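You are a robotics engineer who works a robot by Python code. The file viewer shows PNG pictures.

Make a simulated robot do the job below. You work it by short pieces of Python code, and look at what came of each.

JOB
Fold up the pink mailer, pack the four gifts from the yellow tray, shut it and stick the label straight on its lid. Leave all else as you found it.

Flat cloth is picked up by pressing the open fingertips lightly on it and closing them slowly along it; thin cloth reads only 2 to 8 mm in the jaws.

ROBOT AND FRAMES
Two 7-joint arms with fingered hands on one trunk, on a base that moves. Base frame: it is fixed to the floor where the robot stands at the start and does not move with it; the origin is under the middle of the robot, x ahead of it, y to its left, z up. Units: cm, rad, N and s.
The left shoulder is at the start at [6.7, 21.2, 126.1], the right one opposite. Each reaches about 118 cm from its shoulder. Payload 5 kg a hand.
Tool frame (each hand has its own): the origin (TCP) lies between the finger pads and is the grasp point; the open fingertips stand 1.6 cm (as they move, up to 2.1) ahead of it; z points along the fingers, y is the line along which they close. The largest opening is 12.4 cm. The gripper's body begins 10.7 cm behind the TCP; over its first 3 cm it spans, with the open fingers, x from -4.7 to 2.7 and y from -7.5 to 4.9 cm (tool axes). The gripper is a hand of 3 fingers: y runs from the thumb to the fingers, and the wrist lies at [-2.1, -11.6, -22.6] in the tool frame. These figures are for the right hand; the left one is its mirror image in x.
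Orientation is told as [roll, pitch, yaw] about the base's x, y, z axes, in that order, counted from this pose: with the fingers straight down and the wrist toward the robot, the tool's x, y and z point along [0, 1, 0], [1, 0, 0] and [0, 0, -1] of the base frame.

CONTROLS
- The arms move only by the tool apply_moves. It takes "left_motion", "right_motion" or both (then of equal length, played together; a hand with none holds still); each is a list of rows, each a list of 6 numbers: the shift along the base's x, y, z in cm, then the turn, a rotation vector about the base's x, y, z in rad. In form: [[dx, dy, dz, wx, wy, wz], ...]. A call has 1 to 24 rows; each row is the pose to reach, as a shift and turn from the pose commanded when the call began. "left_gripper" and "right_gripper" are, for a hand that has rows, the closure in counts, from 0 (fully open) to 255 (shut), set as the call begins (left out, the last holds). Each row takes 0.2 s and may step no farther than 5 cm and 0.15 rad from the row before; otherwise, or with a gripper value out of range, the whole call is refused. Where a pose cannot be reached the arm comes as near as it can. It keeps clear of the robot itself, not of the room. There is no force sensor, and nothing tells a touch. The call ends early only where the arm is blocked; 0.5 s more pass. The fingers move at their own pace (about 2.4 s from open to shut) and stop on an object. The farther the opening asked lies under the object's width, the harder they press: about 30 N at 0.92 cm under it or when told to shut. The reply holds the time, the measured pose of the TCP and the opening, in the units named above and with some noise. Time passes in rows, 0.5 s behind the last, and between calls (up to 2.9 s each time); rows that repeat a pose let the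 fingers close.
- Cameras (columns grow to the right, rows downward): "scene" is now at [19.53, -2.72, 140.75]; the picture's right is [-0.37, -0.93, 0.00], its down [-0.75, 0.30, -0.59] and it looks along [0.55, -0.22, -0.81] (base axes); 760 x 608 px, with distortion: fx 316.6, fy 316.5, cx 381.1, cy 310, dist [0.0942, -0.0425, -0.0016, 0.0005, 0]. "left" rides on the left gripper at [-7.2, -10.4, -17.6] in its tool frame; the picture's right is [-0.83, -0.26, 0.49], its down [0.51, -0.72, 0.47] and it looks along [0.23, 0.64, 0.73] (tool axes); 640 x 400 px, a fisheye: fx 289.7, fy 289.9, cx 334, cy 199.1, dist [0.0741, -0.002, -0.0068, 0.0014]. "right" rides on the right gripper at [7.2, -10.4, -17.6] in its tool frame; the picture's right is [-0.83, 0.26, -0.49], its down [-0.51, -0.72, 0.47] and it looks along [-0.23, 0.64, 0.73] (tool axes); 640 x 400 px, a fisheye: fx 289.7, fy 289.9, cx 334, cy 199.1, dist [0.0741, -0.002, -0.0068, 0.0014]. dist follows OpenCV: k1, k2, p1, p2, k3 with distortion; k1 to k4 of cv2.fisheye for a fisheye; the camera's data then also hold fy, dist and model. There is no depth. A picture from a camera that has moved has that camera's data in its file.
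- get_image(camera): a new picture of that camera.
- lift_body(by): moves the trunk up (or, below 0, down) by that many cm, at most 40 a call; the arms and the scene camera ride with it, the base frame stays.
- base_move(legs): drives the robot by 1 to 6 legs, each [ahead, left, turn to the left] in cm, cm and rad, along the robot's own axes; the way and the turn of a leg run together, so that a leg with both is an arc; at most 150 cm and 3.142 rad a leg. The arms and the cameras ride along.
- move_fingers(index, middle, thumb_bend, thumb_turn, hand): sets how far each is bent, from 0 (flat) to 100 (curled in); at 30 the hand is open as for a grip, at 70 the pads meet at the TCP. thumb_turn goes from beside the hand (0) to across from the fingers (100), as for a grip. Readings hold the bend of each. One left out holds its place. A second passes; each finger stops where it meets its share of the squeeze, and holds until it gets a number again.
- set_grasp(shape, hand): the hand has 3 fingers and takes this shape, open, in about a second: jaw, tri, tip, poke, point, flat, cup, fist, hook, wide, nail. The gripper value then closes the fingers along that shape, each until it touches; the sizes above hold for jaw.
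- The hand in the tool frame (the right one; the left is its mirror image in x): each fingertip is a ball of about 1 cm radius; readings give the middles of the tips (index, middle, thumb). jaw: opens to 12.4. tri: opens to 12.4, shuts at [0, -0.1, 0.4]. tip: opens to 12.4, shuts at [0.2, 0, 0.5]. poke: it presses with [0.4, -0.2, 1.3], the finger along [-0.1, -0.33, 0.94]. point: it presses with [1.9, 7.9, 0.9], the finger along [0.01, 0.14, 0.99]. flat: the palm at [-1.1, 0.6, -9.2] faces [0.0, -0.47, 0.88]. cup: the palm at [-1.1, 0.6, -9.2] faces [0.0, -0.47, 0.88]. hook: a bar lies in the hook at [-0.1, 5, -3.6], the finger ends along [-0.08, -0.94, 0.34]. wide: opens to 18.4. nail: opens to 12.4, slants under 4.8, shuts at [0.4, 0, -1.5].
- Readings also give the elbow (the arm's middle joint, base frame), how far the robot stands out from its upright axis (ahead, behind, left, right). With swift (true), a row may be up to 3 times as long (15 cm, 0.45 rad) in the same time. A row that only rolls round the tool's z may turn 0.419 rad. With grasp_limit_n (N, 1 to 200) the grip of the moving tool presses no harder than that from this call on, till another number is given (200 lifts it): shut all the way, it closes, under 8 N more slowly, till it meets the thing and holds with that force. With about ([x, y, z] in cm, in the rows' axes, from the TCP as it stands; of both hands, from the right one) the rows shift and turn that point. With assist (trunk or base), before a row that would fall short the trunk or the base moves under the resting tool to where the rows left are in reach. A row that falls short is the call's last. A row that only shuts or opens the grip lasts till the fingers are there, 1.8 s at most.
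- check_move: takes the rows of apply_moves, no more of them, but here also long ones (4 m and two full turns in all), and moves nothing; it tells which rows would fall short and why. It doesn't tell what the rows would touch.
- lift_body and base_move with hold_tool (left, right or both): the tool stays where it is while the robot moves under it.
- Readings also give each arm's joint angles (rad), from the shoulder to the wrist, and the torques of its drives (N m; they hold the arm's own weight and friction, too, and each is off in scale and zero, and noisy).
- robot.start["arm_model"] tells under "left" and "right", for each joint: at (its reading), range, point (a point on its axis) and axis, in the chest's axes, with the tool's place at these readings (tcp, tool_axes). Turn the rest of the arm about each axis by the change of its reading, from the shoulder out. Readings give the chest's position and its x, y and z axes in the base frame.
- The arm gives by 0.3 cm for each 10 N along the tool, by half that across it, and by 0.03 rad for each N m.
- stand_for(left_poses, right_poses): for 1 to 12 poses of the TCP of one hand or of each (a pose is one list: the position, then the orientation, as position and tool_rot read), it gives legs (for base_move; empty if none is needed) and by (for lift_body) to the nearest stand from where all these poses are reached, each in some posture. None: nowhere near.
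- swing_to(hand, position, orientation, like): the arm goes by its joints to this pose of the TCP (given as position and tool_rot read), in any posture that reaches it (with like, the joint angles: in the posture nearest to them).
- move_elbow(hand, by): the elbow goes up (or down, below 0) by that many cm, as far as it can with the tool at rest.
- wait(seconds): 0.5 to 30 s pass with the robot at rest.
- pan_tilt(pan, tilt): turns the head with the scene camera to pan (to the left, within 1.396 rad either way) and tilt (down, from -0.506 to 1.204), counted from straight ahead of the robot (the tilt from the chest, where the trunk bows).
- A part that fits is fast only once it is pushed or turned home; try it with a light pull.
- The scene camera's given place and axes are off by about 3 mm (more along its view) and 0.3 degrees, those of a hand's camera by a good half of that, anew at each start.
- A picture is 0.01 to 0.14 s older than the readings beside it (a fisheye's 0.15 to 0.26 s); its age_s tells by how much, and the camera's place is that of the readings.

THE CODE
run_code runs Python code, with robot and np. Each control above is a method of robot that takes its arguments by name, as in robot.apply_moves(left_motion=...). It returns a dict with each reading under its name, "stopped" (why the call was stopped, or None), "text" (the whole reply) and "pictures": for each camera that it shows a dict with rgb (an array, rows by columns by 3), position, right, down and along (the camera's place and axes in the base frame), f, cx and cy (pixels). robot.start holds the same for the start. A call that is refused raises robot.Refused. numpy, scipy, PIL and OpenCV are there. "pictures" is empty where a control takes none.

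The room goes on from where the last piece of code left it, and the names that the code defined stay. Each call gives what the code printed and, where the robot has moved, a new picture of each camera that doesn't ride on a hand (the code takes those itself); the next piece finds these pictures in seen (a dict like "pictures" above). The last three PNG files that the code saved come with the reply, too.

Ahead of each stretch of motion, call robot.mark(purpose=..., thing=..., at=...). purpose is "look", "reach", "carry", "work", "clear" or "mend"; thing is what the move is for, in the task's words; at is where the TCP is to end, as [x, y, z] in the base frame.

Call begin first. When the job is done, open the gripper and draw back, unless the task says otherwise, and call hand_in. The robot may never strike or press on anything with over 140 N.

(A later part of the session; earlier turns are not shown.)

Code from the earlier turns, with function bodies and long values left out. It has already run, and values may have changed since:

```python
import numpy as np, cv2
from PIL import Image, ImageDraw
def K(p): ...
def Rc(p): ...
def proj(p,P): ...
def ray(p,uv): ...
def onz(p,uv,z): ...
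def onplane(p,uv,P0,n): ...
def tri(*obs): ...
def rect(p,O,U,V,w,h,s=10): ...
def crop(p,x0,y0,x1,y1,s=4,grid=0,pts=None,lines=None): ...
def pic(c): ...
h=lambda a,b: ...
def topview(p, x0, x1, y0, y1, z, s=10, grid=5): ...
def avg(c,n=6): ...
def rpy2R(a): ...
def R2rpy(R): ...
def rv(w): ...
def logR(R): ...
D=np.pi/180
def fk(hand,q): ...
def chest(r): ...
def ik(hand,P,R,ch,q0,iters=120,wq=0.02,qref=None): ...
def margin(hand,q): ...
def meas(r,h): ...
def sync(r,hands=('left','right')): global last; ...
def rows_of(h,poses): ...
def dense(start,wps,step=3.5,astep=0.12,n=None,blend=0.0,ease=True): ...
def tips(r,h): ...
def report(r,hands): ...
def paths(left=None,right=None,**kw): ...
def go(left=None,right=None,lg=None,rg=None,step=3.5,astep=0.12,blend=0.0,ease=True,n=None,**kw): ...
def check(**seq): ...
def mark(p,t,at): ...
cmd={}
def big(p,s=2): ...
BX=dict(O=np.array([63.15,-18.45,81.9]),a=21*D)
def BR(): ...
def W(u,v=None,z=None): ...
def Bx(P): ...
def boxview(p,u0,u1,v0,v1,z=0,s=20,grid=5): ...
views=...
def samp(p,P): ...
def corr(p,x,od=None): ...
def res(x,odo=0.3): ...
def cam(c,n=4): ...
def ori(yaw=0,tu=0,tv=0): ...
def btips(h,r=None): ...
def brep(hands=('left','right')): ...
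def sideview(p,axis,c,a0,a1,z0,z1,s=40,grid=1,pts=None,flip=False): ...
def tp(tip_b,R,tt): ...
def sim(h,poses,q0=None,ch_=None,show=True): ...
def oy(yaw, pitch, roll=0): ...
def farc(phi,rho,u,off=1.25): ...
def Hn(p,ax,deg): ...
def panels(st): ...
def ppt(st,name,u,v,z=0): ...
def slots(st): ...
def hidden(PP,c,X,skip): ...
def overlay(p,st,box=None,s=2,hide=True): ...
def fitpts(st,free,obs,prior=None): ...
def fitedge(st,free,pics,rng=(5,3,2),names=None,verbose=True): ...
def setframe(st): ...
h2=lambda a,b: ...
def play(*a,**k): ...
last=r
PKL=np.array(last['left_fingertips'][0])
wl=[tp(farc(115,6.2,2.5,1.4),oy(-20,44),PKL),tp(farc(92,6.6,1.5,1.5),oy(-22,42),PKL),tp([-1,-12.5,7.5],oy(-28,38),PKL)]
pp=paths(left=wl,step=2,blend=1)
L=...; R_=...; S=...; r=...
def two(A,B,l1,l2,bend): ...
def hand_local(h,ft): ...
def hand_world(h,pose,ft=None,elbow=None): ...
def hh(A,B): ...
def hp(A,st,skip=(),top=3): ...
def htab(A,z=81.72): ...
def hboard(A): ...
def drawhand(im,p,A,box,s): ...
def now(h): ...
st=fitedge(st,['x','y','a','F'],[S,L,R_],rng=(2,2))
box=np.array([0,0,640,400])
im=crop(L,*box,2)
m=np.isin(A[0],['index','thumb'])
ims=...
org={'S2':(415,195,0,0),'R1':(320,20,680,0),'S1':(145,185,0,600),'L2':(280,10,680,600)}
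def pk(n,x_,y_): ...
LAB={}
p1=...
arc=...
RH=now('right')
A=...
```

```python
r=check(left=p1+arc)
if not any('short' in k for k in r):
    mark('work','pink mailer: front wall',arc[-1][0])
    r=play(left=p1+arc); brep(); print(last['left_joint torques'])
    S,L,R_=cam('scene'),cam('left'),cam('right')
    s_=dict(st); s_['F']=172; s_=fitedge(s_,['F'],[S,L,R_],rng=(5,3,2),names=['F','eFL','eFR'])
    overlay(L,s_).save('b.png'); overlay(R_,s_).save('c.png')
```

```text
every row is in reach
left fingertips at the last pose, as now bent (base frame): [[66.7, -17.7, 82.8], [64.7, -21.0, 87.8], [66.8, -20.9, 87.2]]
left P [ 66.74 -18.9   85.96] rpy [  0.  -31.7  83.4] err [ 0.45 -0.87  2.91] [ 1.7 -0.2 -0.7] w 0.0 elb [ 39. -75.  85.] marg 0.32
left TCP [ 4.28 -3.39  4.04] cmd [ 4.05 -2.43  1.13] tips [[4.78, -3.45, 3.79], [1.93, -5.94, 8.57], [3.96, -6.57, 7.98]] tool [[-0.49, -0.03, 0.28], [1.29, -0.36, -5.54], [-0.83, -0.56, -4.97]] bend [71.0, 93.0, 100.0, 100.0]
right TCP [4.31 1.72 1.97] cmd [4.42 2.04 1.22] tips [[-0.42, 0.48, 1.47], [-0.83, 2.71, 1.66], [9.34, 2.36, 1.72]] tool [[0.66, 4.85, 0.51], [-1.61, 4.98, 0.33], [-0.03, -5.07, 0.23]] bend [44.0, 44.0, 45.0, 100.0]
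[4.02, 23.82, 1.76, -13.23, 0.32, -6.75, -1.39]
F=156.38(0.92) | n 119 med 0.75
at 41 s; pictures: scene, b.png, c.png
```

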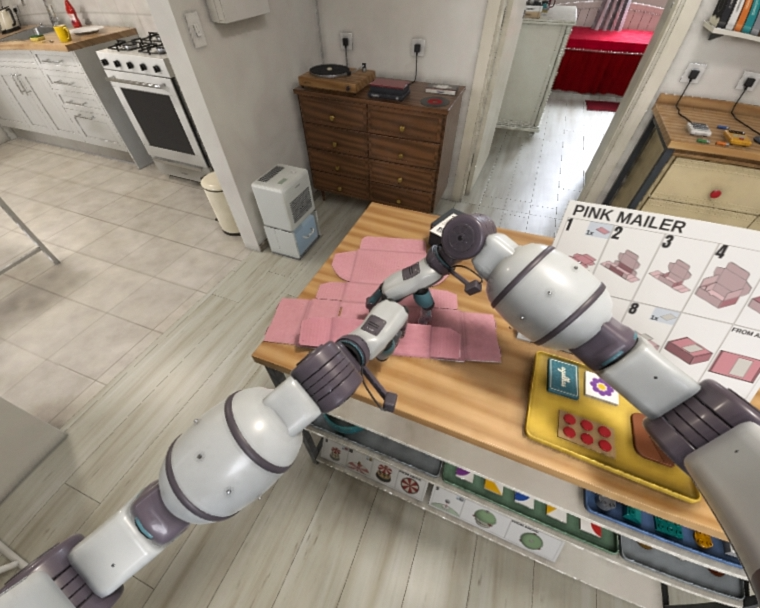

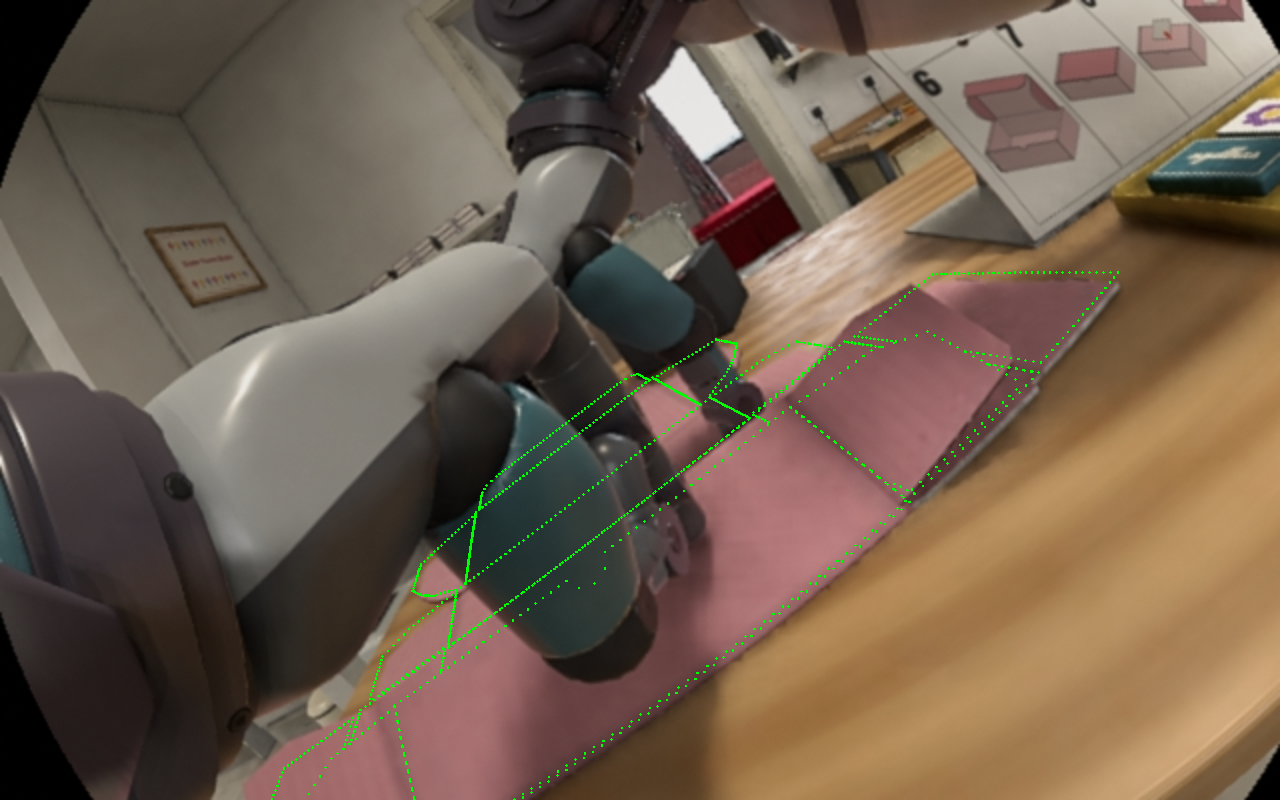

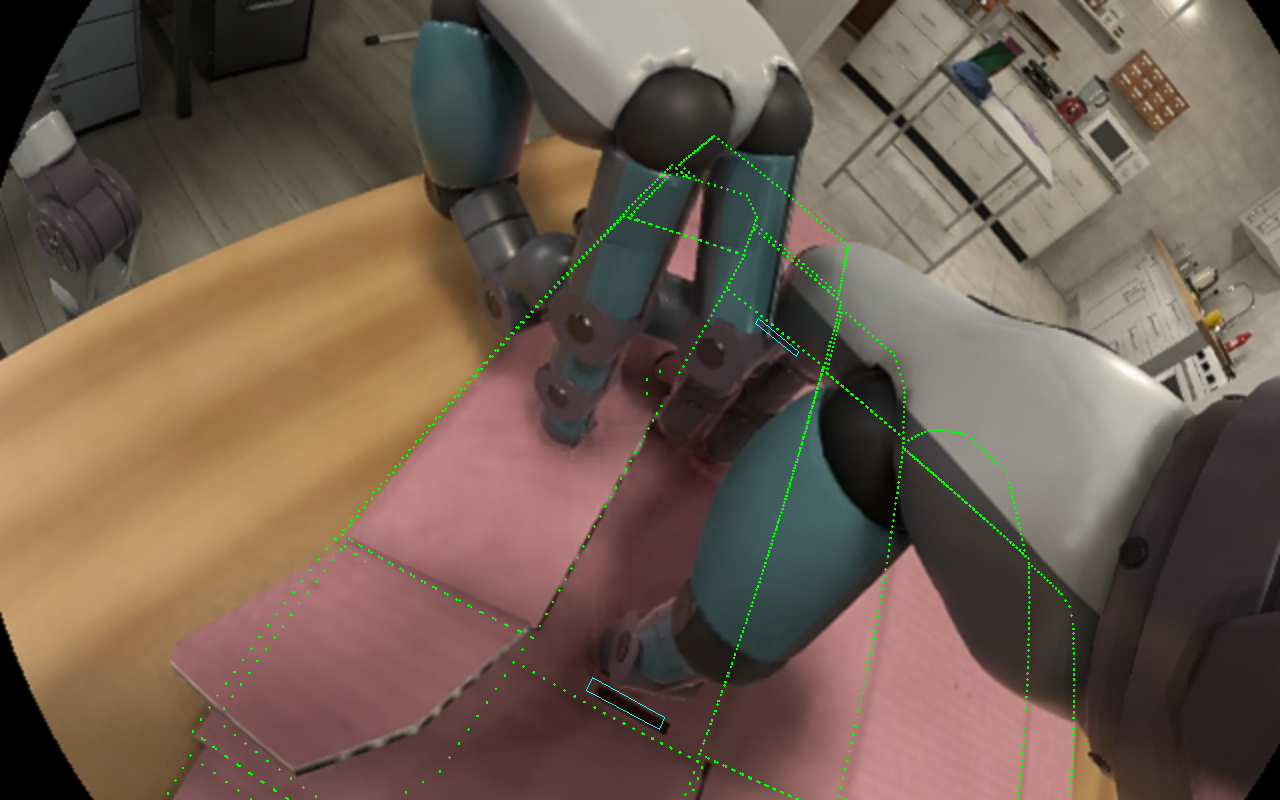

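```python
s_=fitedge(st,['x','y','a'],[S,R_],rng=(5,3,2),names=['base','B','lid','tuck','dL','oL','iL','oR','iR','eBL','eBR'])
s_['F']=150; s_['eFR']=-25
s_=fitpts(s_,['F','eFR'],[(R_,h2(537,628),'F',11.31,-14.7),(R_,h2(297,773),'eFR',18.31,-12.93),(R_,h2(171,662),'eFR',18.31,-8.08),(L,h2(916,285),'eFR',18.31,-12.93)])
s_=fitedge(s_,['x','y','a','F','eFR','eFL'],[S,L,R_],rng=(3,2))
print(last['right_joint torques'],last['chest position'],last['chest axes'])
crop(R_,250,150,400,270,9).save('a.png'); overlay(S,s_,(250,270,520,390),6).save('b.png'); crop(L,300,120,600,300,5).save('c.png')
```

```text
x=61.53(0.02) y=-16.19(0.02) a=15.25(0.07) | n 502 med 0.27
{'F': 141.75, 'eFR': -28.23} res [ 3.7 -2.9  0.  -1.8  4.6  4.1 -5.7 -9.2]
x=61.55(0.02) y=-16.18(0.02) a=15.24(0.06) F=142.05(0.48) eFR=-28.26(0.70) eFL=-12.16(3.83) | n 753 med 0.36
[40.32, 4.96, 8.32, 6.07, 1.3, -0.44, -0.24] [84.27, -74.59, 127.02] [[-0.3276, 0.8452, -0.4222], [-0.9323, -0.3617, -0.0008], [-0.1534, 0.3934, 0.9065]]
at 41 s; pictures: a.png, b.png, c.png
```

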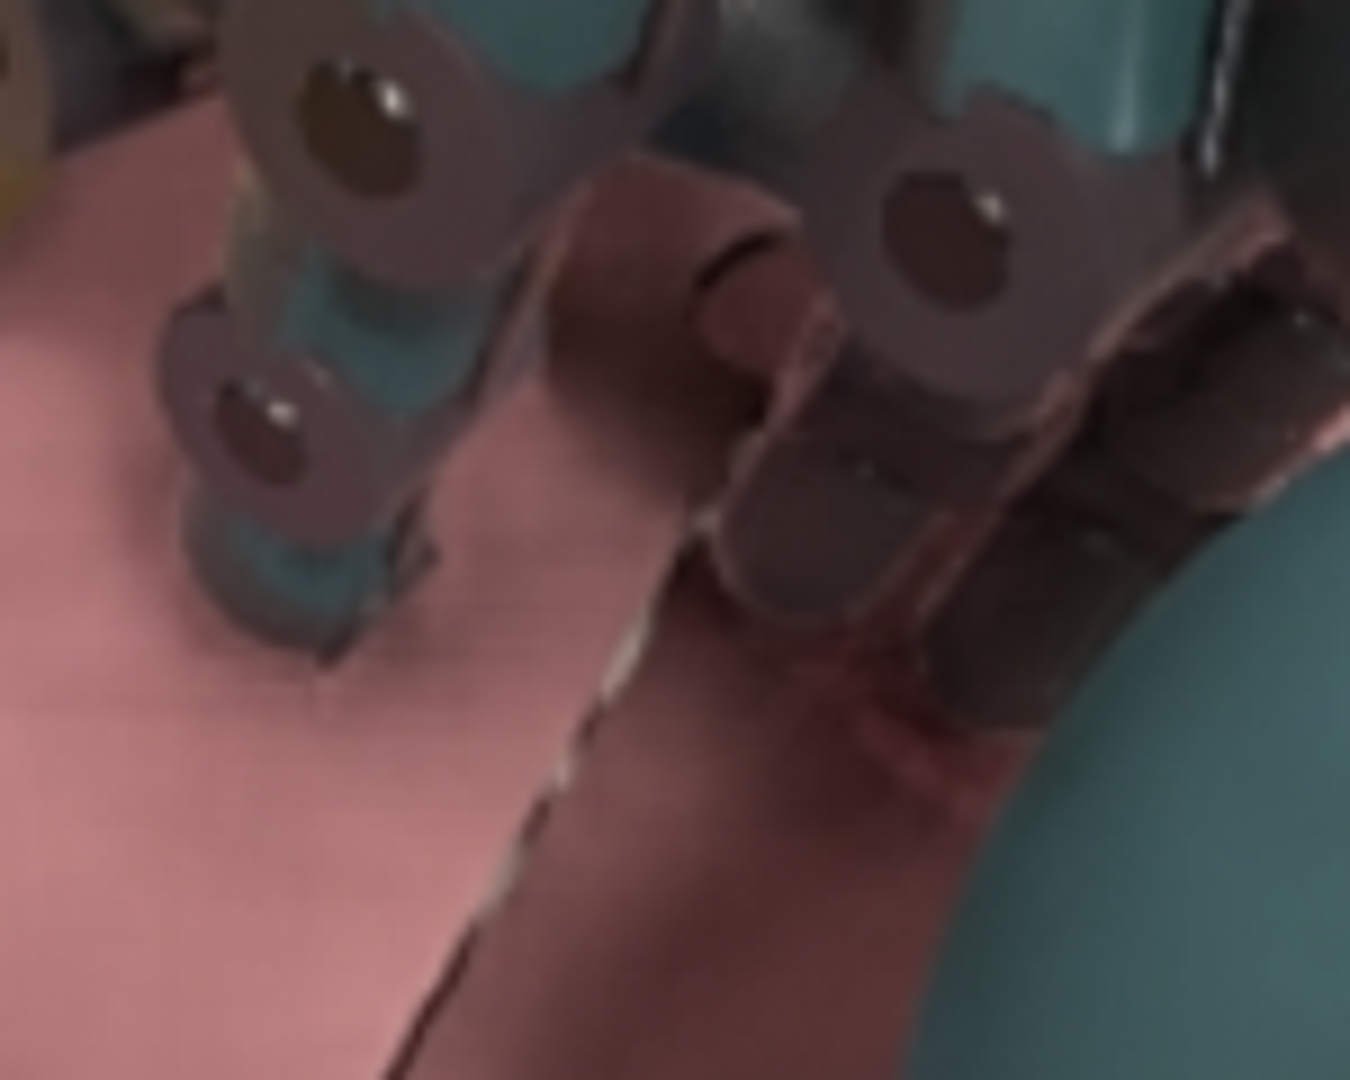

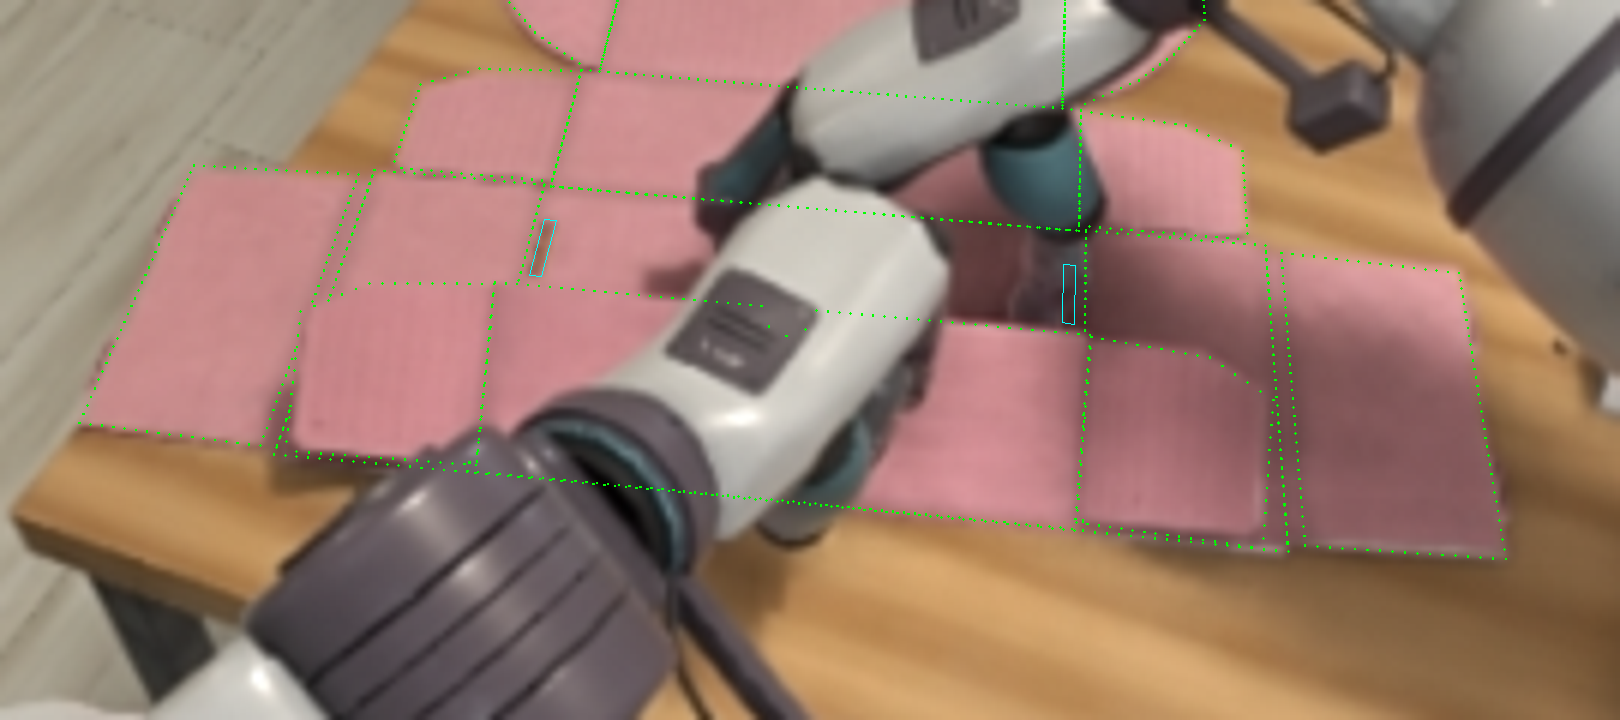

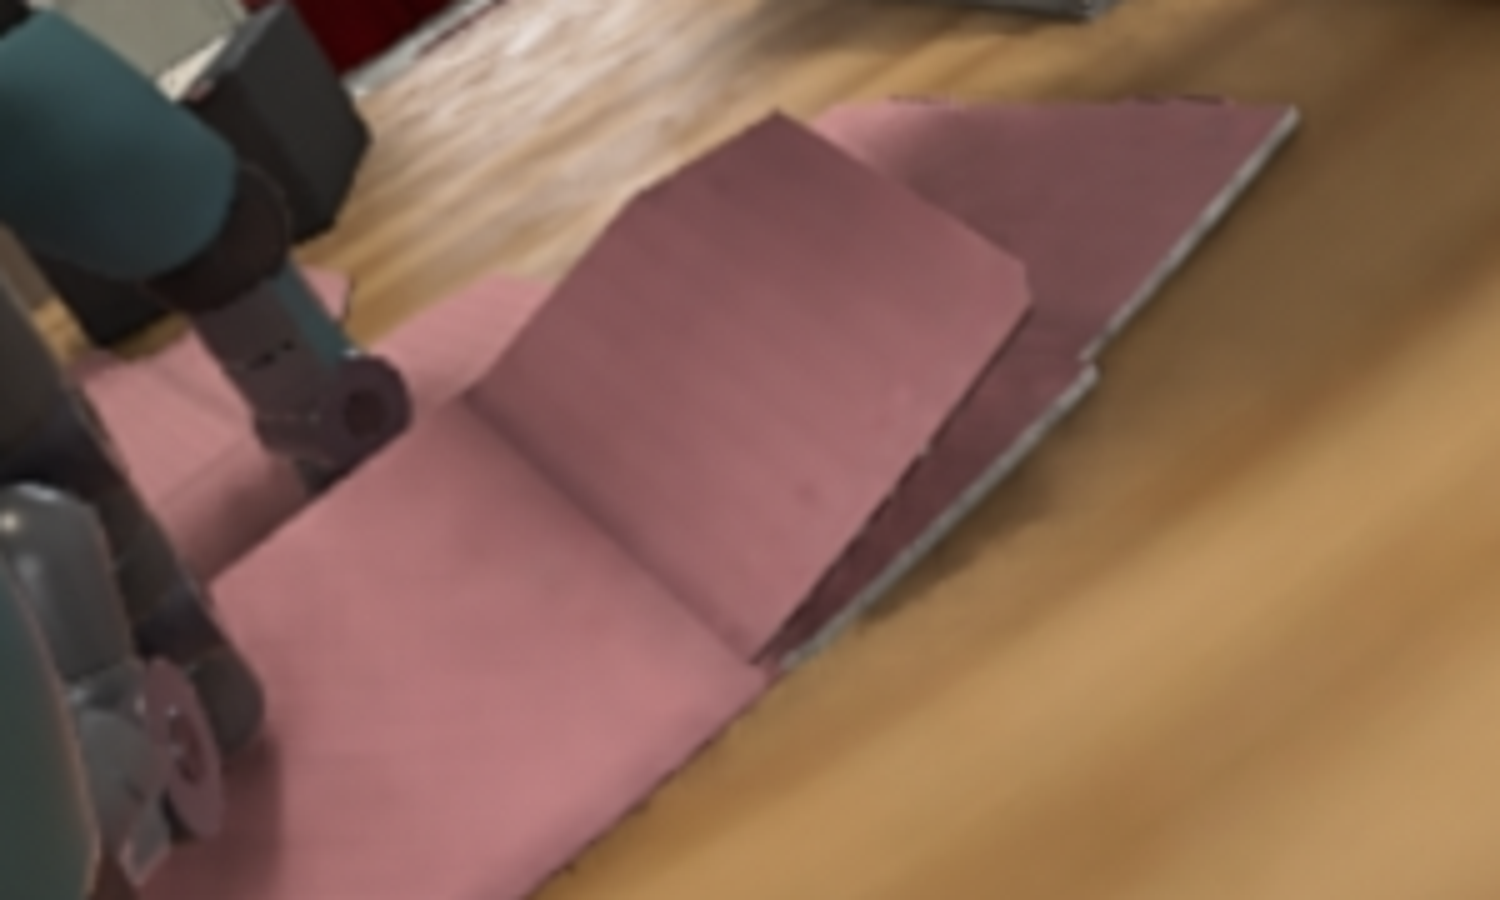

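```python
wl=[tp([4.5,-3.9,4.6],oy(-20,33),PKL),tp(farc(115,6.3,3.5,1.4),oy(-22,36),PKL),tp([1.5,-9.5,8.2],oy(-28,36),PKL),tp([-2,-12,9],oy(-34,33),PKL)]
pp=paths(left=wl,step=2.2,blend=1)
mark('clear','pink mailer: front wall',wl[-1][0])
r=play(**pp); brep(); print(last['left_joint torques'])
S,L,R_=cam('scene'),cam('left'),cam('right')
st=fitedge(st,['x','y','a'],[S,R_],rng=(5,3,2),names=['base','B','lid','tuck','dL','oL','iL','oR','iR','eBL','eBR'])
for F0 in (68,76,84,92):
    s_=dict(st); s_['F']=F0; s_=fitedge(s_,['F'],[S,L,R_],rng=(4,3,2),names=['F'])
big(L).save('b.png'); big(R_).save('c.png')
```

```text
left P [ 62.41 -28.94  91.22] rpy [  0.3 -33.1  69.9] err [0.11 0.06 0.04] [ 0.1  0.2 -0.1] w 0.0 elb [ 26. -84.  96.] marg 0.1
left TCP [ -2.37 -12.07   9.3 ] cmd [ -2.49 -12.1    9.26] tips [[-1.87, -12.03, 9.0], [-5.28, -14.11, 13.75], [-3.4, -15.14, 13.32]] tool [[-0.39, 0.1, 0.42], [1.29, -0.36, -5.54], [-0.85, -0.42, -5.07]] bend [71.0, 93.0, 100.0, 100.0]
right TCP [4.3  2.18 1.83] cmd [4.42 2.04 1.22] tips [[-0.53, 0.77, 1.42], [-0.85, 3.14, 1.52], [9.34, 2.87, 1.47]] tool [[0.79, 4.97, 0.42], [-1.61, 4.98, 0.33], [-0.03, -5.09, 0.34]] bend [44.0, 44.0, 45.0, 99.0]
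[20.83, 22.34, 13.28, 9.56, -0.26, 1.59, 0.19]
x=61.49(0.02) y=-15.90(0.02) a=15.60(0.06) | n 547 med 0.29
F=77.09(0.32) | n 134 med 0.25
F=78.62(0.17) | n 142 med 0.23
F=78.62(0.17) | n 142 med 0.23
F=97.21(0.14) | n 125 med 0.22
at 44 s; pictures: scene, b.png, c.png
```

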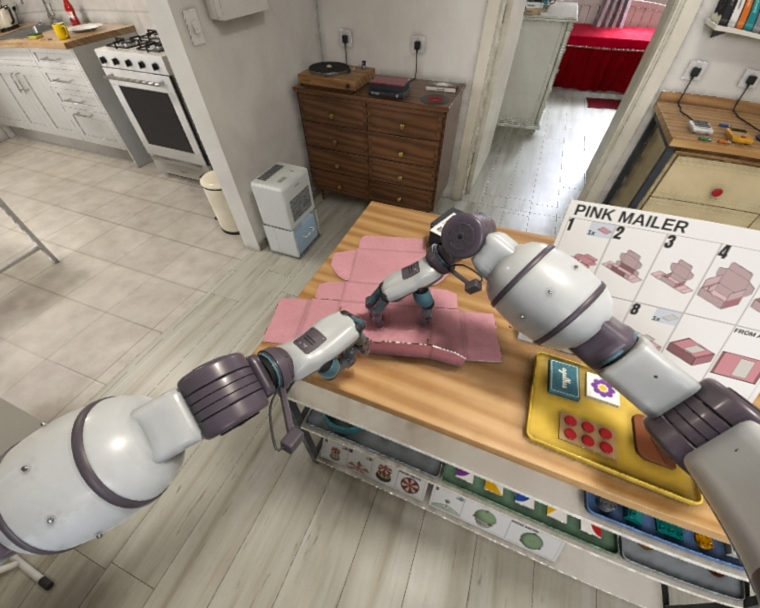

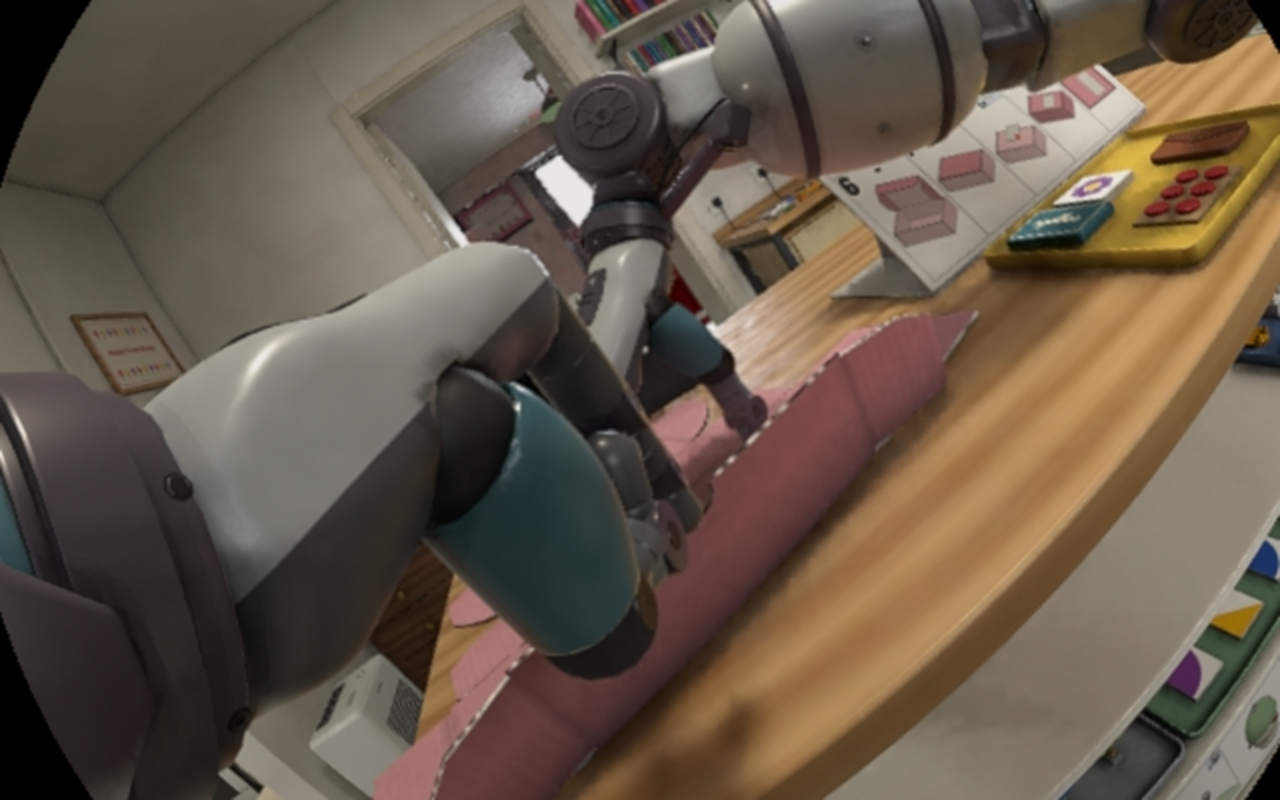

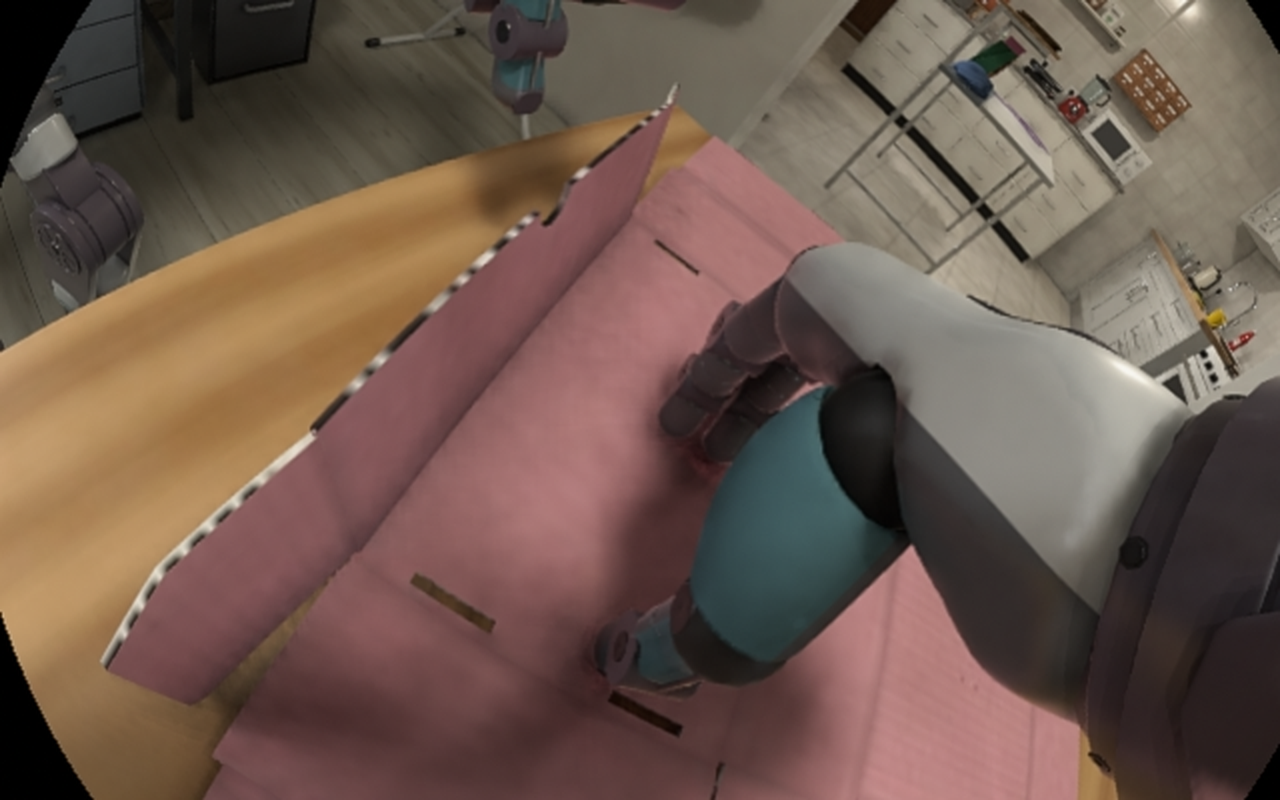

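```python
st['F']=78.6; st['eFR']=-12; st['eFL']=-12
st=fitedge(st,['x','y','a','F','eFR','eFL'],[S,L,R_],rng=(3,2)); setframe(st)
def rest(pk): return max(0,0.55*(pk-12))
def chain(path,mass=0.045):
    """path of (phi, ell): lid crease angle for a frictionless finger on the lid"""
    rb=rl=0; out=[]; kb,kl=0.22,0.205; w1=258e-4*mass*98.1; w2=571e-4*mass*98.1
    from scipy.optimize import brentq
    for phi,ell in path:
        rb=max(rb,rest(phi))
        def g(psi):
            r2=max(rl,rest(psi)); th=(phi+psi)*D
            Ml=kl*(psi-r2)*D+w2*.105*np.cos(th); Mb=kb*(phi-rb)*D+w1*.036*np.cos(phi*D)+w2*(.0727*np.cos(phi*D)+.105*np.cos(th))
            return Ml*(ell+7.27*np.cos(psi*D))-Mb*ell
        psi=brentq(g,-40,88); rl=max(rl,rest(psi)); th=(phi+psi)*D
        c=np.array([7.43+7.27*np.cos(phi*D)+ell*np.cos(th)+1.15*np.sin(th),-.1+7.27*np.sin(phi*D)+ell*np.sin(th)-1.15*np.cos(th)])
        out.append((phi,ell,psi,phi+psi,c[0],c[1],rl))
    return np.array(out)
print(chain([(5,9.3),(15,9.3),(30,9.3),(45,9.3),(60,9),(72,8),(84,6.5),(96,5),(108,3.6),(120,2.4),(132,1.2)]).round(1))
def vchest(x,y,th):
    x0,y0,t0=last['robot x, y, heading']; c,C=chest(last); Z=rv([0,0,th-t0])
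    return np.array([x,y,0])+Z@(c-[x0,y0,0]),Z@C
stT=dict(st,x=54.3,y=-19.5); setframe(stT)
PT=np.array([-1.9,7.8,-0.1]); qL=np.array(last['left_joint angles'])
for ahead,side in [(58,-4),(55,-4),(52,-4),(55,-10)]:
    c=W(side,-ahead,0); ch_=vchest(c[0],c[1],BX['a']+np.pi/2); o=[]
    for yaw,pit,t in [(-60,55,[-13,24,-1.6]),(-75,55,[-13,24,-1.6]),(-75,45,[-13,24,-1.6]),(-100,45,[-8,10,15]),(-90,15,[-3,2,6])]:
        q,e,pts=ik('left',*tp(t,oy(yaw,pit),PT),ch_,qL); o.append((round(e,1),margin('left',q).min().round(2),Bx(pts[3]).round(0).tolist()))
    print(ahead,side,c[:2].round(1),o)
setframe(st)
```

```text
x=61.49(0.02) y=-15.90(0.01) a=15.63(0.05) F=78.60(0.18) eFR=-10.79(0.36) eFL=-11.15(0.74) | n 1024 med 0.3
Traceback (most recent call last):
  File "code32", line 19, in <module>
    print(chain([(5,9.3),(15,9.3),(30,9.3),(45,9.3),(60,9),(72,8),(84,6.5),(96,5),(108,3.6),(120,2.4),(132,1.2)]).round(1))
          ~~~~~^^^^^^^^^^^^^^^^^^^^^^^^^^^^^^^^^^^^^^^^^^^^^^^^^^^^^^^^^^^^^^^^^^^^^^^^^^^^^^^^^^^^^^^^^^^^^^^^^^
  File "code32", line 15, in chain
    psi=brentq(g,-40,88); rl=max(rl,rest(psi)); th=(phi+psi)*D
ValueError: f(a) and f(b) must have different signs
at 44 s; pictures: none, as the robot has not moved
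```

```python
def chain(path,mass=0.45):
    rb=rl=0; out=[]; kb,kl=0.22,0.205; w1=258e-4*mass*9.81; w2=571e-4*mass*9.81
    for phi,ell in path:
        rb=max(rb,rest(phi))
        def g(psi):
            r2=max(rl,rest(psi)); th=(phi+psi)*D
            Ml=kl*(psi-r2)*D+w2*.105*np.cos(th); Mb=kb*(phi-rb)*D+w1*.036*np.cos(phi*D)+w2*(.0727*np.cos(phi*D)+.105*np.cos(th))
            return Ml*(ell+7.27*np.cos(psi*D))-Mb*ell
        ps=np.arange(-40,120,.25); v=np.array([g(p) for p in ps]); psi=ps[np.argmax(v>0)] if (v>0).any() else np.nan
        rl=max(rl,rest(psi)); th=(phi+psi)*D
        c=np.array([7.43+7.27*np.cos(phi*D)+ell*np.cos(th)+1.15*np.sin(th),-.1+7.27*np.sin(phi*D)+ell*np.sin(th)-1.15*np.cos(th)])
        out.append((phi,ell,psi,phi+psi,c[0],c[1],rl))
    return np.array(out)
np.set_printoptions(suppress=True,linewidth=170)
print(chain([(5,9.3),(15,9.3),(30,9.3),(45,8.5),(60,7),(72,5.3),(84,3.8),(96,2.6),(108,1.7),(120,1),(132,.3)]).round(1))
def vchest(x,y,th):
    x0,y0,t0=last['robot x, y, heading']; c,C=chest(last); Z=rv([0,0,th-t0])
    return np.array([x,y,0])+Z@(c-[x0,y0,0]),Z@C
stT=dict(st,x=54.3,y=-19.5); setframe(stT)
PT=np.array([-1.9,7.8,-0.1]); qL=np.array(last['left_joint angles'])
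for ahead,side in [(58,-4),(55,-4),(52,-4),(55,-10)]:
    c=W(side,-ahead,0); ch_=vchest(c[0],c[1],BX['a']+np.pi/2); o=[]
    for yaw,pit,t in [(-60,55,[-13,24,-1.6]),(-75,55,[-13,24,-1.6]),(-75,45,[-13,24,-1.6]),(-100,45,[-8,10,15]),(-90,15,[-3,2,6])]:
        q,e,pts=ik('left',*tp(t,oy(yaw,pit),PT),ch_,qL); o.append((round(float(e),1),round(float(margin('left',q).min()),2),Bx(pts[3]).round(0).tolist()))
    print(ahead,side,c[:2].round(1),o)
setframe(st)
```

```text
[[  5.    9.3   3.5   8.5  24.    0.8   0. ]
 [ 15.    9.3   8.8  23.8  23.4   4.5   0. ]
 [ 30.    9.3  14.5  44.5  21.2   9.2   1.4]
 [ 45.    8.5  24.5  69.5  16.6  12.6   6.9]
 [ 60.    7.   32.   92.   12.   13.2  11. ]
 [ 72.    5.3  33.  105.    9.4  12.2  11.6]
 [ 84.    3.8  32.  116.    7.6  11.   11.6]
 [ 96.    2.6  30.2 126.2   6.1   9.9  11.6]
 [108.    1.7  27.8 135.8   4.8   8.8  11.6]
 [120.    1.   25.  145.    3.6   7.7  11.6]
 [132.    0.3  20.8 152.8   2.8   6.5  11.6]]
58 -4 [ 66.1 -76.4] [(0.0, 1.05, [-54.0, -21.0, 20.0]), (0.0, 0.7, [-47.0, -15.0, 22.0]), (0.0, 0.53, [-50.0, -13.0, 29.0]), (0.0, 0.18, [-52.0, -12.0, 45.0]), (0.0, 0.67, [-60.0, -23.0, 29.0])]
55 -4 [ 65.3 -73.5] [(0.0, 1.11, [-56.0, -21.0, 20.0]), (0.0, 0.81, [-50.0, -14.0, 23.0]), (0.0, 0.56, [-53.0, -12.0, 29.0]), (0.0, 0.18, [-54.0, -10.0, 46.0]), (0.0, 0.59, [-62.0, -21.0, 29.0])]
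52 -4 [ 64.5 -70.7] [(0.0, 1.16, [-58.0, -20.0, 19.0]), (0.0, 0.85, [-53.0, -13.0, 23.0]), (0.0, 0.59, [-55.0, -11.0, 29.0]), (0.0, 0.19, [-56.0, -9.0, 46.0]), (0.0, 0.51, [-63.0, -20.0, 29.0])]
55 -10 [ 59.5 -75.2] [(0.0, 1.11, [-60.0, -20.0, 19.0]), (0.0, 0.79, [-55.0, -13.0, 23.0]), (0.0, 0.54, [-56.0, -11.0, 29.0]), (0.0, 0.17, [-56.0, -8.0, 46.0]), (0.0, 0.59, [-64.0, -18.0, 28.0])]
at 44 s; pictures: none, as the robot has not moved
```

```python
setframe(stT); ch_=chest(last); print(Bx(np.r_[last['robot x, y, heading'][:2],0]).round(1))
for yaw,pit,t in [(-50,55,[-13,24,-1.6]),(-60,55,[-13,24,-1.6]),(-70,55,[-13,24,-1.6]),(-80,55,[-13,24,-1.6]),(-80,50,[-9,21,9]),(-100,45,[-8,12,13]),(-100,35,[-8,9.4,12]),(-90,15,[-3,2,6])]:
    ps=tp(t,oy(yaw,pit),PT); q,e,pts=ik('left',*ps,ch_,qL); print(yaw,pit,round(float(e),1),margin('left',q).round(2),Bx(pts[3]).round(0))
setframe(st)
```

```text
[ 14.4 -65.1 -81.9]
-50 55 0.0 [1.56 0.97 1.01 0.59 2.47 0.95 2.16] [-33. -28.  20.]
-60 55 2.2 [1.52 0.7  0.84 0.   2.46 0.52 1.99] [-22. -23.  19.]
-70 55 6.7 [1.5  0.7  0.71 0.   2.43 0.39 1.97] [-22. -22.  19.]
-80 55 11.3 [1.45 0.74 0.67 0.12 2.49 0.41 1.99] [-24. -22.  21.]
-80 50 1.7 [1.27 0.8  0.42 0.32 2.34 0.43 1.93] [-27. -20.  28.]
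-100 45 0.0 [1.15 0.78 0.23 0.38 2.42 0.2  1.97] [-27. -18.  33.]
-100 35 0.0 [0.94 0.89 0.06 0.77 2.48 0.45 2.06] [-32. -19.  42.]
-90 15 0.0 [1.48 1.27 1.32 1.04 0.72 0.87 1.64] [-44. -35.  29.]
at 44 s; pictures: none, as the robot has not moved
```

```python
PKL=np.array(last['left_fingertips'][0])
wl=[tp([-9,-13,13],oy(-45,35),PKL),tp([-22,-4,14],oy(-60,42),PKL)]
dP=np.array([stT['x']-st['x'],stT['y']-st['y'],0.0])
wr=[(cmd['right'][0]+dP,cmd['right'][1])]
pl=dense(cmd['left'],wl,step=3.0,blend=3); pr=[cmd['right']]+dense(cmd['right'],wr,n=len(pl)-1)
r=check(left=pl,right=pr); print(len(pl))
if not any('short' in k for k in r):
    mark('carry','pink mailer',wr[-1][0])
    r=play(left=pl,right=pr); brep(); print(last['right_joint torques'])
    S,L,R_=cam('scene'),cam('left'),cam('right')
    s_=dict(st,x=stT['x'],y=stT['y'])
    overlay(S,s_,(180,200,560,440),4).save('a.png'); big(L).save('b.png'); big(R_).save('c.png')
```

```text
every row is in reach
left fingertips at the last pose, as now bent (base frame): [[41.4, -25.6, 96.0], [37.1, -27.6, 100.1], [38.9, -28.8, 99.7]]
right fingertips at the last pose, as now bent (base frame): [[54.0, -19.7, 82.7], [53.1, -17.4, 82.8], [63.1, -15.2, 82.9]]
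10
left P [ 40.76 -25.39  96.33] rpy [  0.5 -42.1  45.4] err [-0.1   0.27  0.16] [0.3 0.2 0.1] w 0.0 elb [ 19. -85. 108.] marg 0.38
right P [ 58.37 -17.1   83.86] rpy [   0.    -0.4 -158.5] err [0.01 0.11 0.72] [-0.1  0.4 -0.1] w 7.77 elb [108. -27.  96.] marg 0.66
left TCP [-22.52  -3.56  14.41] cmd [-22.5   -3.84  14.25] tips [[-22.02, -3.71, 14.16], [-26.6, -4.45, 18.29], [-25.3, -6.17, 17.89]] tool [[-0.39, 0.1, 0.42], [1.29, -0.36, -5.54], [-0.85, -0.42, -5.07]] bend [71.0, 93.0, 100.0, 100.0]
right TCP [-3.33 -0.32  1.94] cmd [-3.37 -0.42  1.22] tips [[-7.76, -1.62, 1.39], [-8.39, 0.79, 1.54], [1.89, 0.35, 1.65]] tool [[0.85, 4.53, 0.58], [-1.62, 4.92, 0.43], [-0.13, -5.26, 0.25]] bend [46.0, 45.0, 45.0, 99.0]
[41.21, 1.12, 7.86, 5.39, 0.35, 0.51, -0.14]
at 47 s; pictures: scene, a.png, b.png, c.png
```

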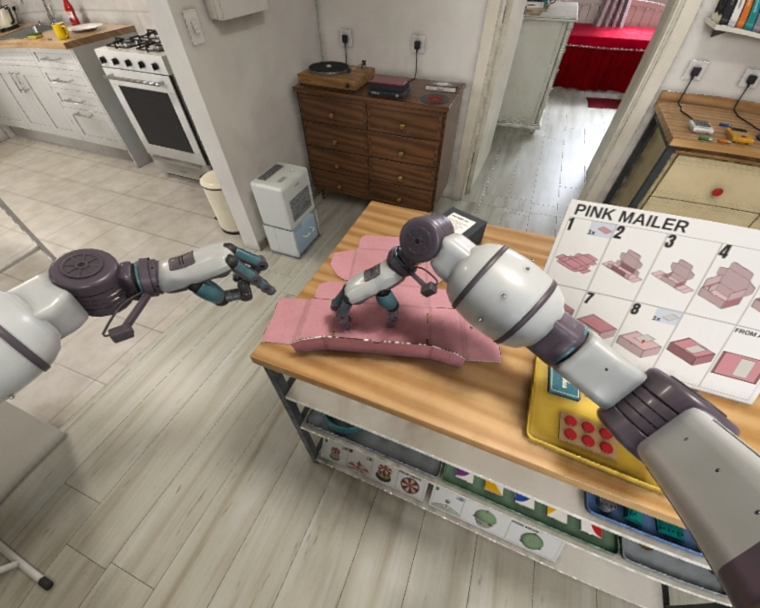

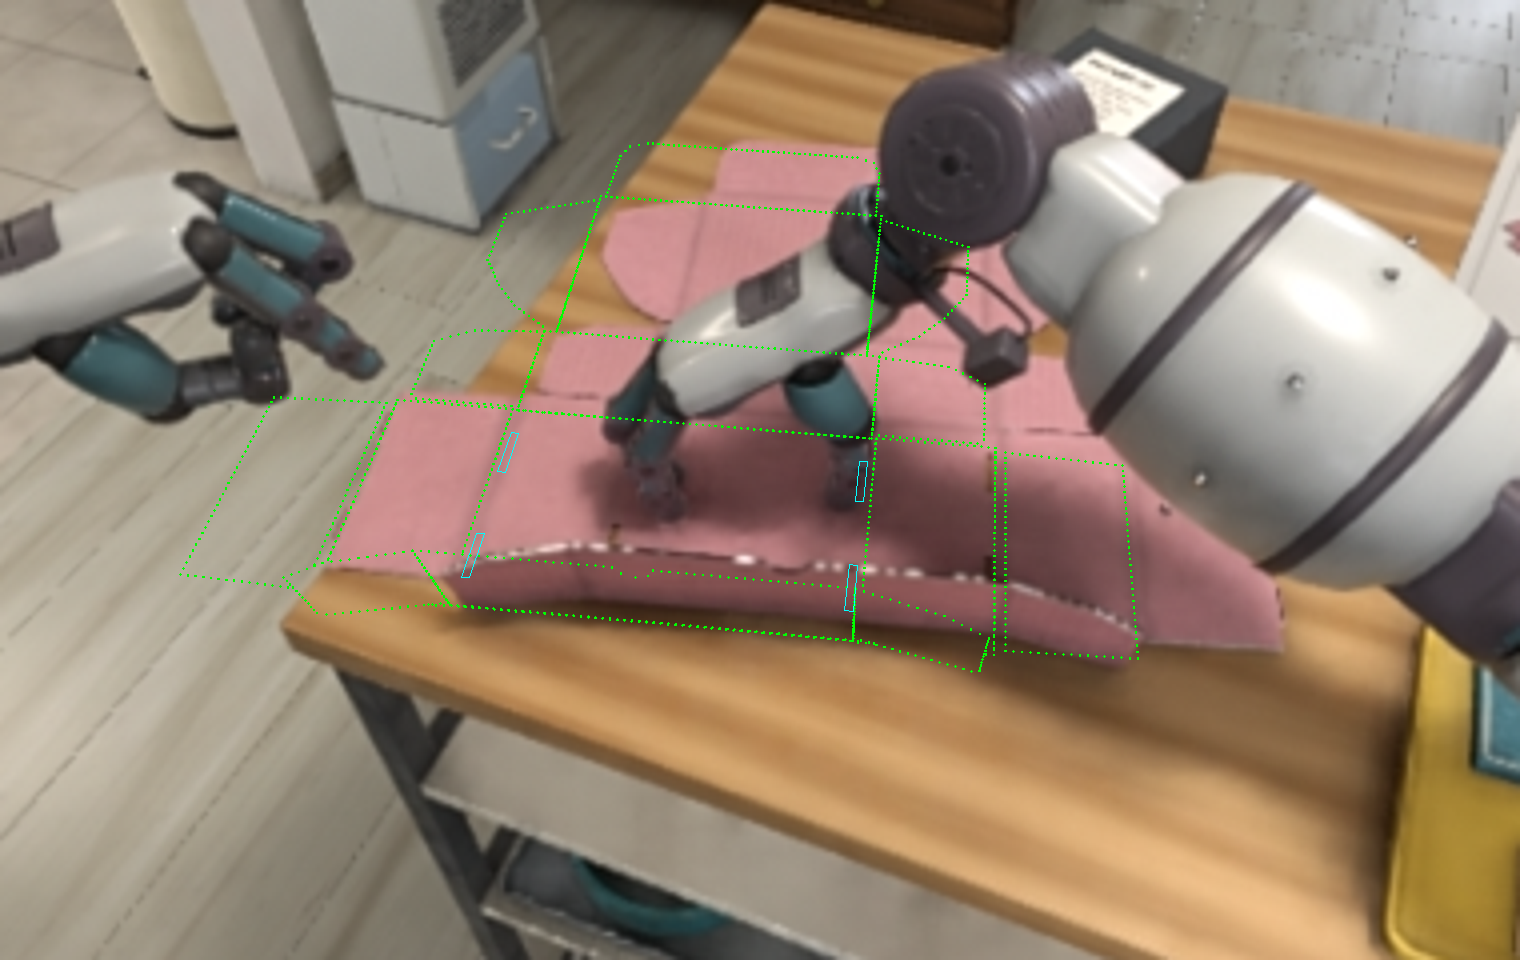

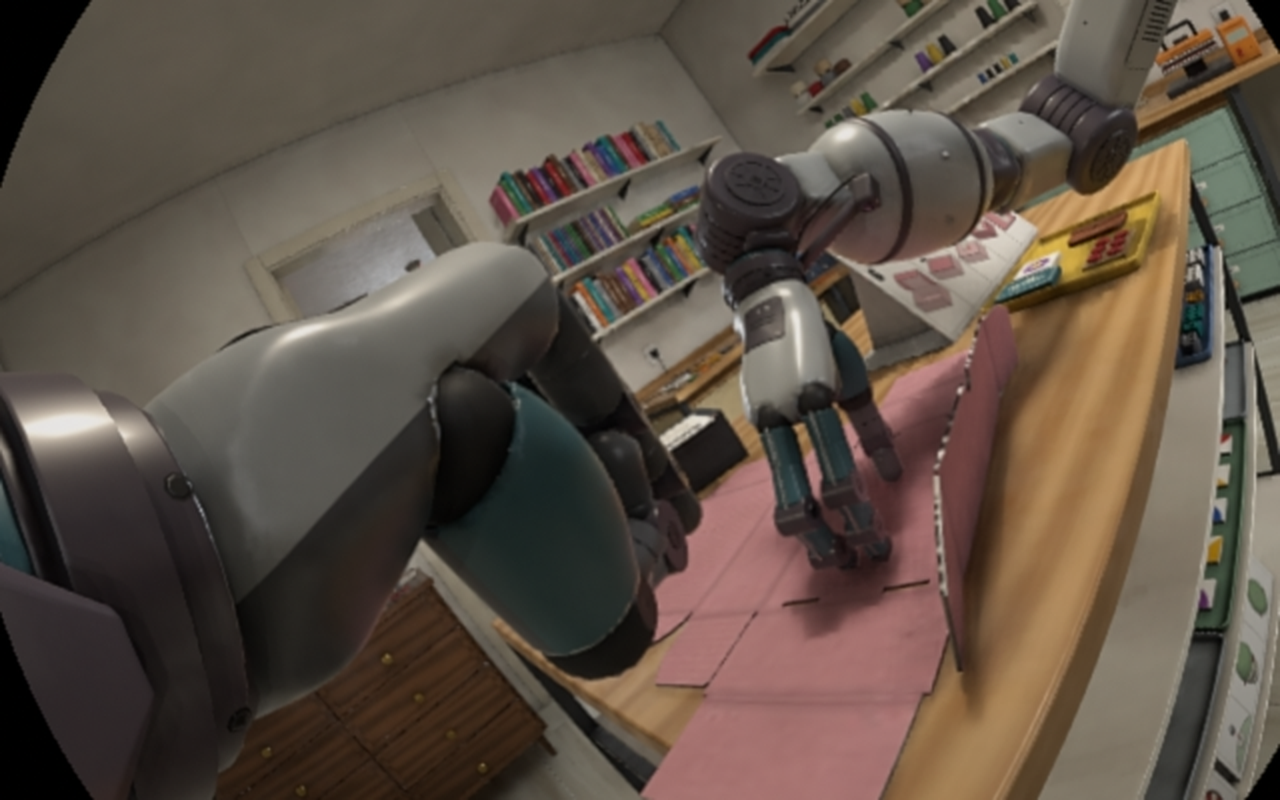

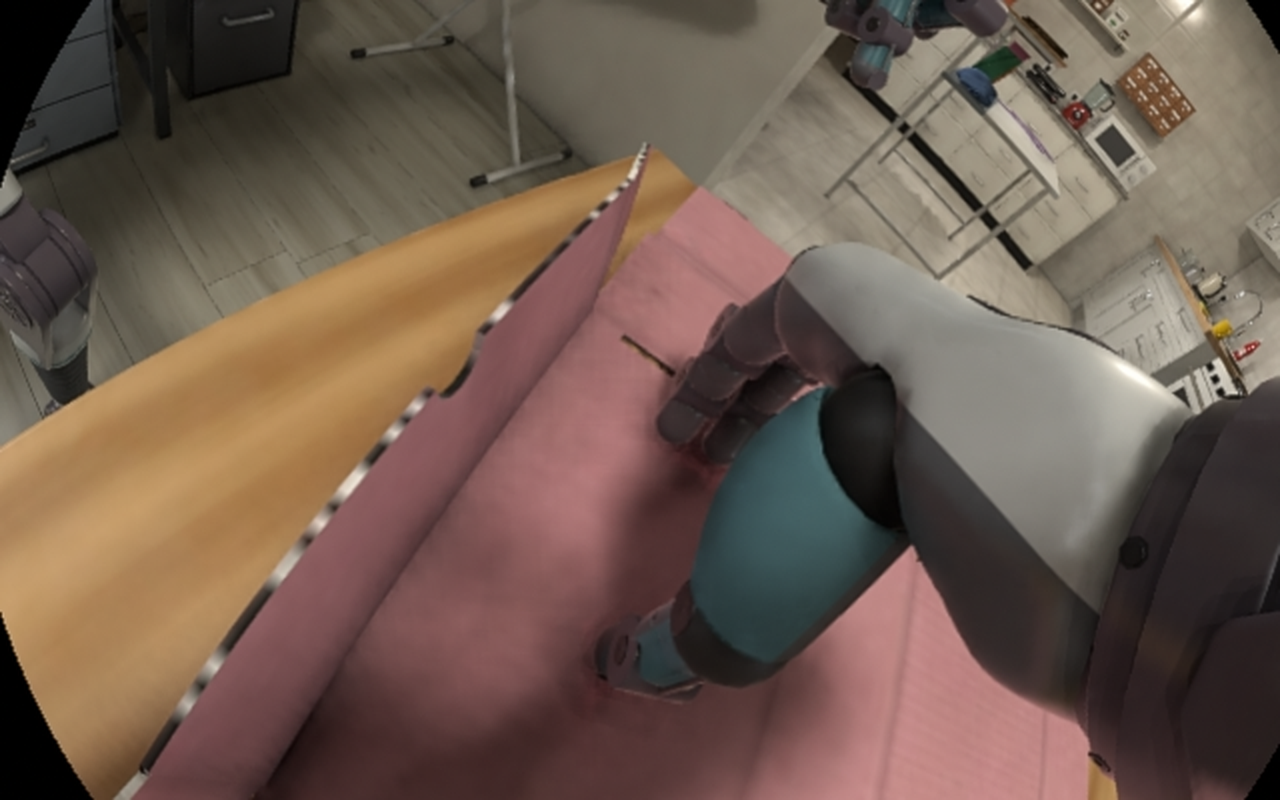

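```python
st=fitedge(st,['x','y','a','F'],[S,L,R_],rng=(3,2)); setframe(st)
def fw(u,rho,phi=None):
    f=(st['F'] if phi is None else phi)*D
    return W(u,-7.43-rho*np.cos(f),-.1+rho*np.sin(f))
Rg=oy(0,11)
wr=[(W(-2.5,-.5,8),ori(80)),(W(1.5,-5,12),oy(35,5)),(fw(4,10.5),Rg),(fw(4,5.0),Rg)]
pr=dense(cmd['right'],wr,step=3.2,astep=.125,blend=1.5)
r=check(right=pr); print(len(pr))
print([hp(hand_world('right',p),st,skip=['base'],top=1)[0] for p in pr])
if not any('short' in k for k in r):
    mark('mend','pink mailer: front wall',wr[-1][0])
    r=play(right=pr[:2],quiet=True) if False else None
    r=play(right=pr,rg=120); brep(['right'])
    R_=cam('right'); overlay(R_,st).save('c.png')
```

```text
x=61.41(0.01) y=-15.90(0.01) a=15.59(0.04) F=78.02(0.16) | n 1146 med 0.33
every row is in reach
right fingertips at the last pose, as now bent (base frame): [[65.5, -18.6, 87.1], [67.7, -17.7, 87.3], [69.0, -27.8, 85.4]]
18
[(2.5, 'middle', 'oL'), (3.6, 'middle', 'oL'), (5.9, 'index', 'oL'), (5.9, 'thumb', 'F'), (4.8, 'thumb', 'F'), (3.7, 'thumb', 'F'), (2.9, 'thumb', 'F'), (2.5, 'thumb', 'F'), (2.5, 'thumb', 'F'), (2.9, 'thumb', 'F'), (2.8, 'thumb', 'F'), (3.0, 'thumb', 'F'), (3.5, 'thumb', 'F'), (4.2, 'thumb', 'F'), (3.9, 'index', 'F'), (3.4, 'index', 'F'), (3.4, 'index', 'F'), (3.4, 'index', 'F')]
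right P [ 67.42 -22.84  86.78] rpy [ -0.2 -10.9 105.4] err [-0.12  0.14  0.07] [-0.  -0.2 -0.2] w 6.4 elb [113. -38.  87.] marg 0.22
right TCP [ 3.92 -8.3   4.86] cmd [ 4.   -8.47  4.79] tips [[3.09, -3.99, 5.18], [5.59, -3.98, 5.22], [3.92, -12.5, 3.75]] tool [[0.85, 4.29, 0.5], [-1.65, 4.31, 0.47], [-0.01, -4.34, 0.3]] bend [49.0, 49.0, 51.0, 100.0]
at 51 s; pictures: scene, c.png
```

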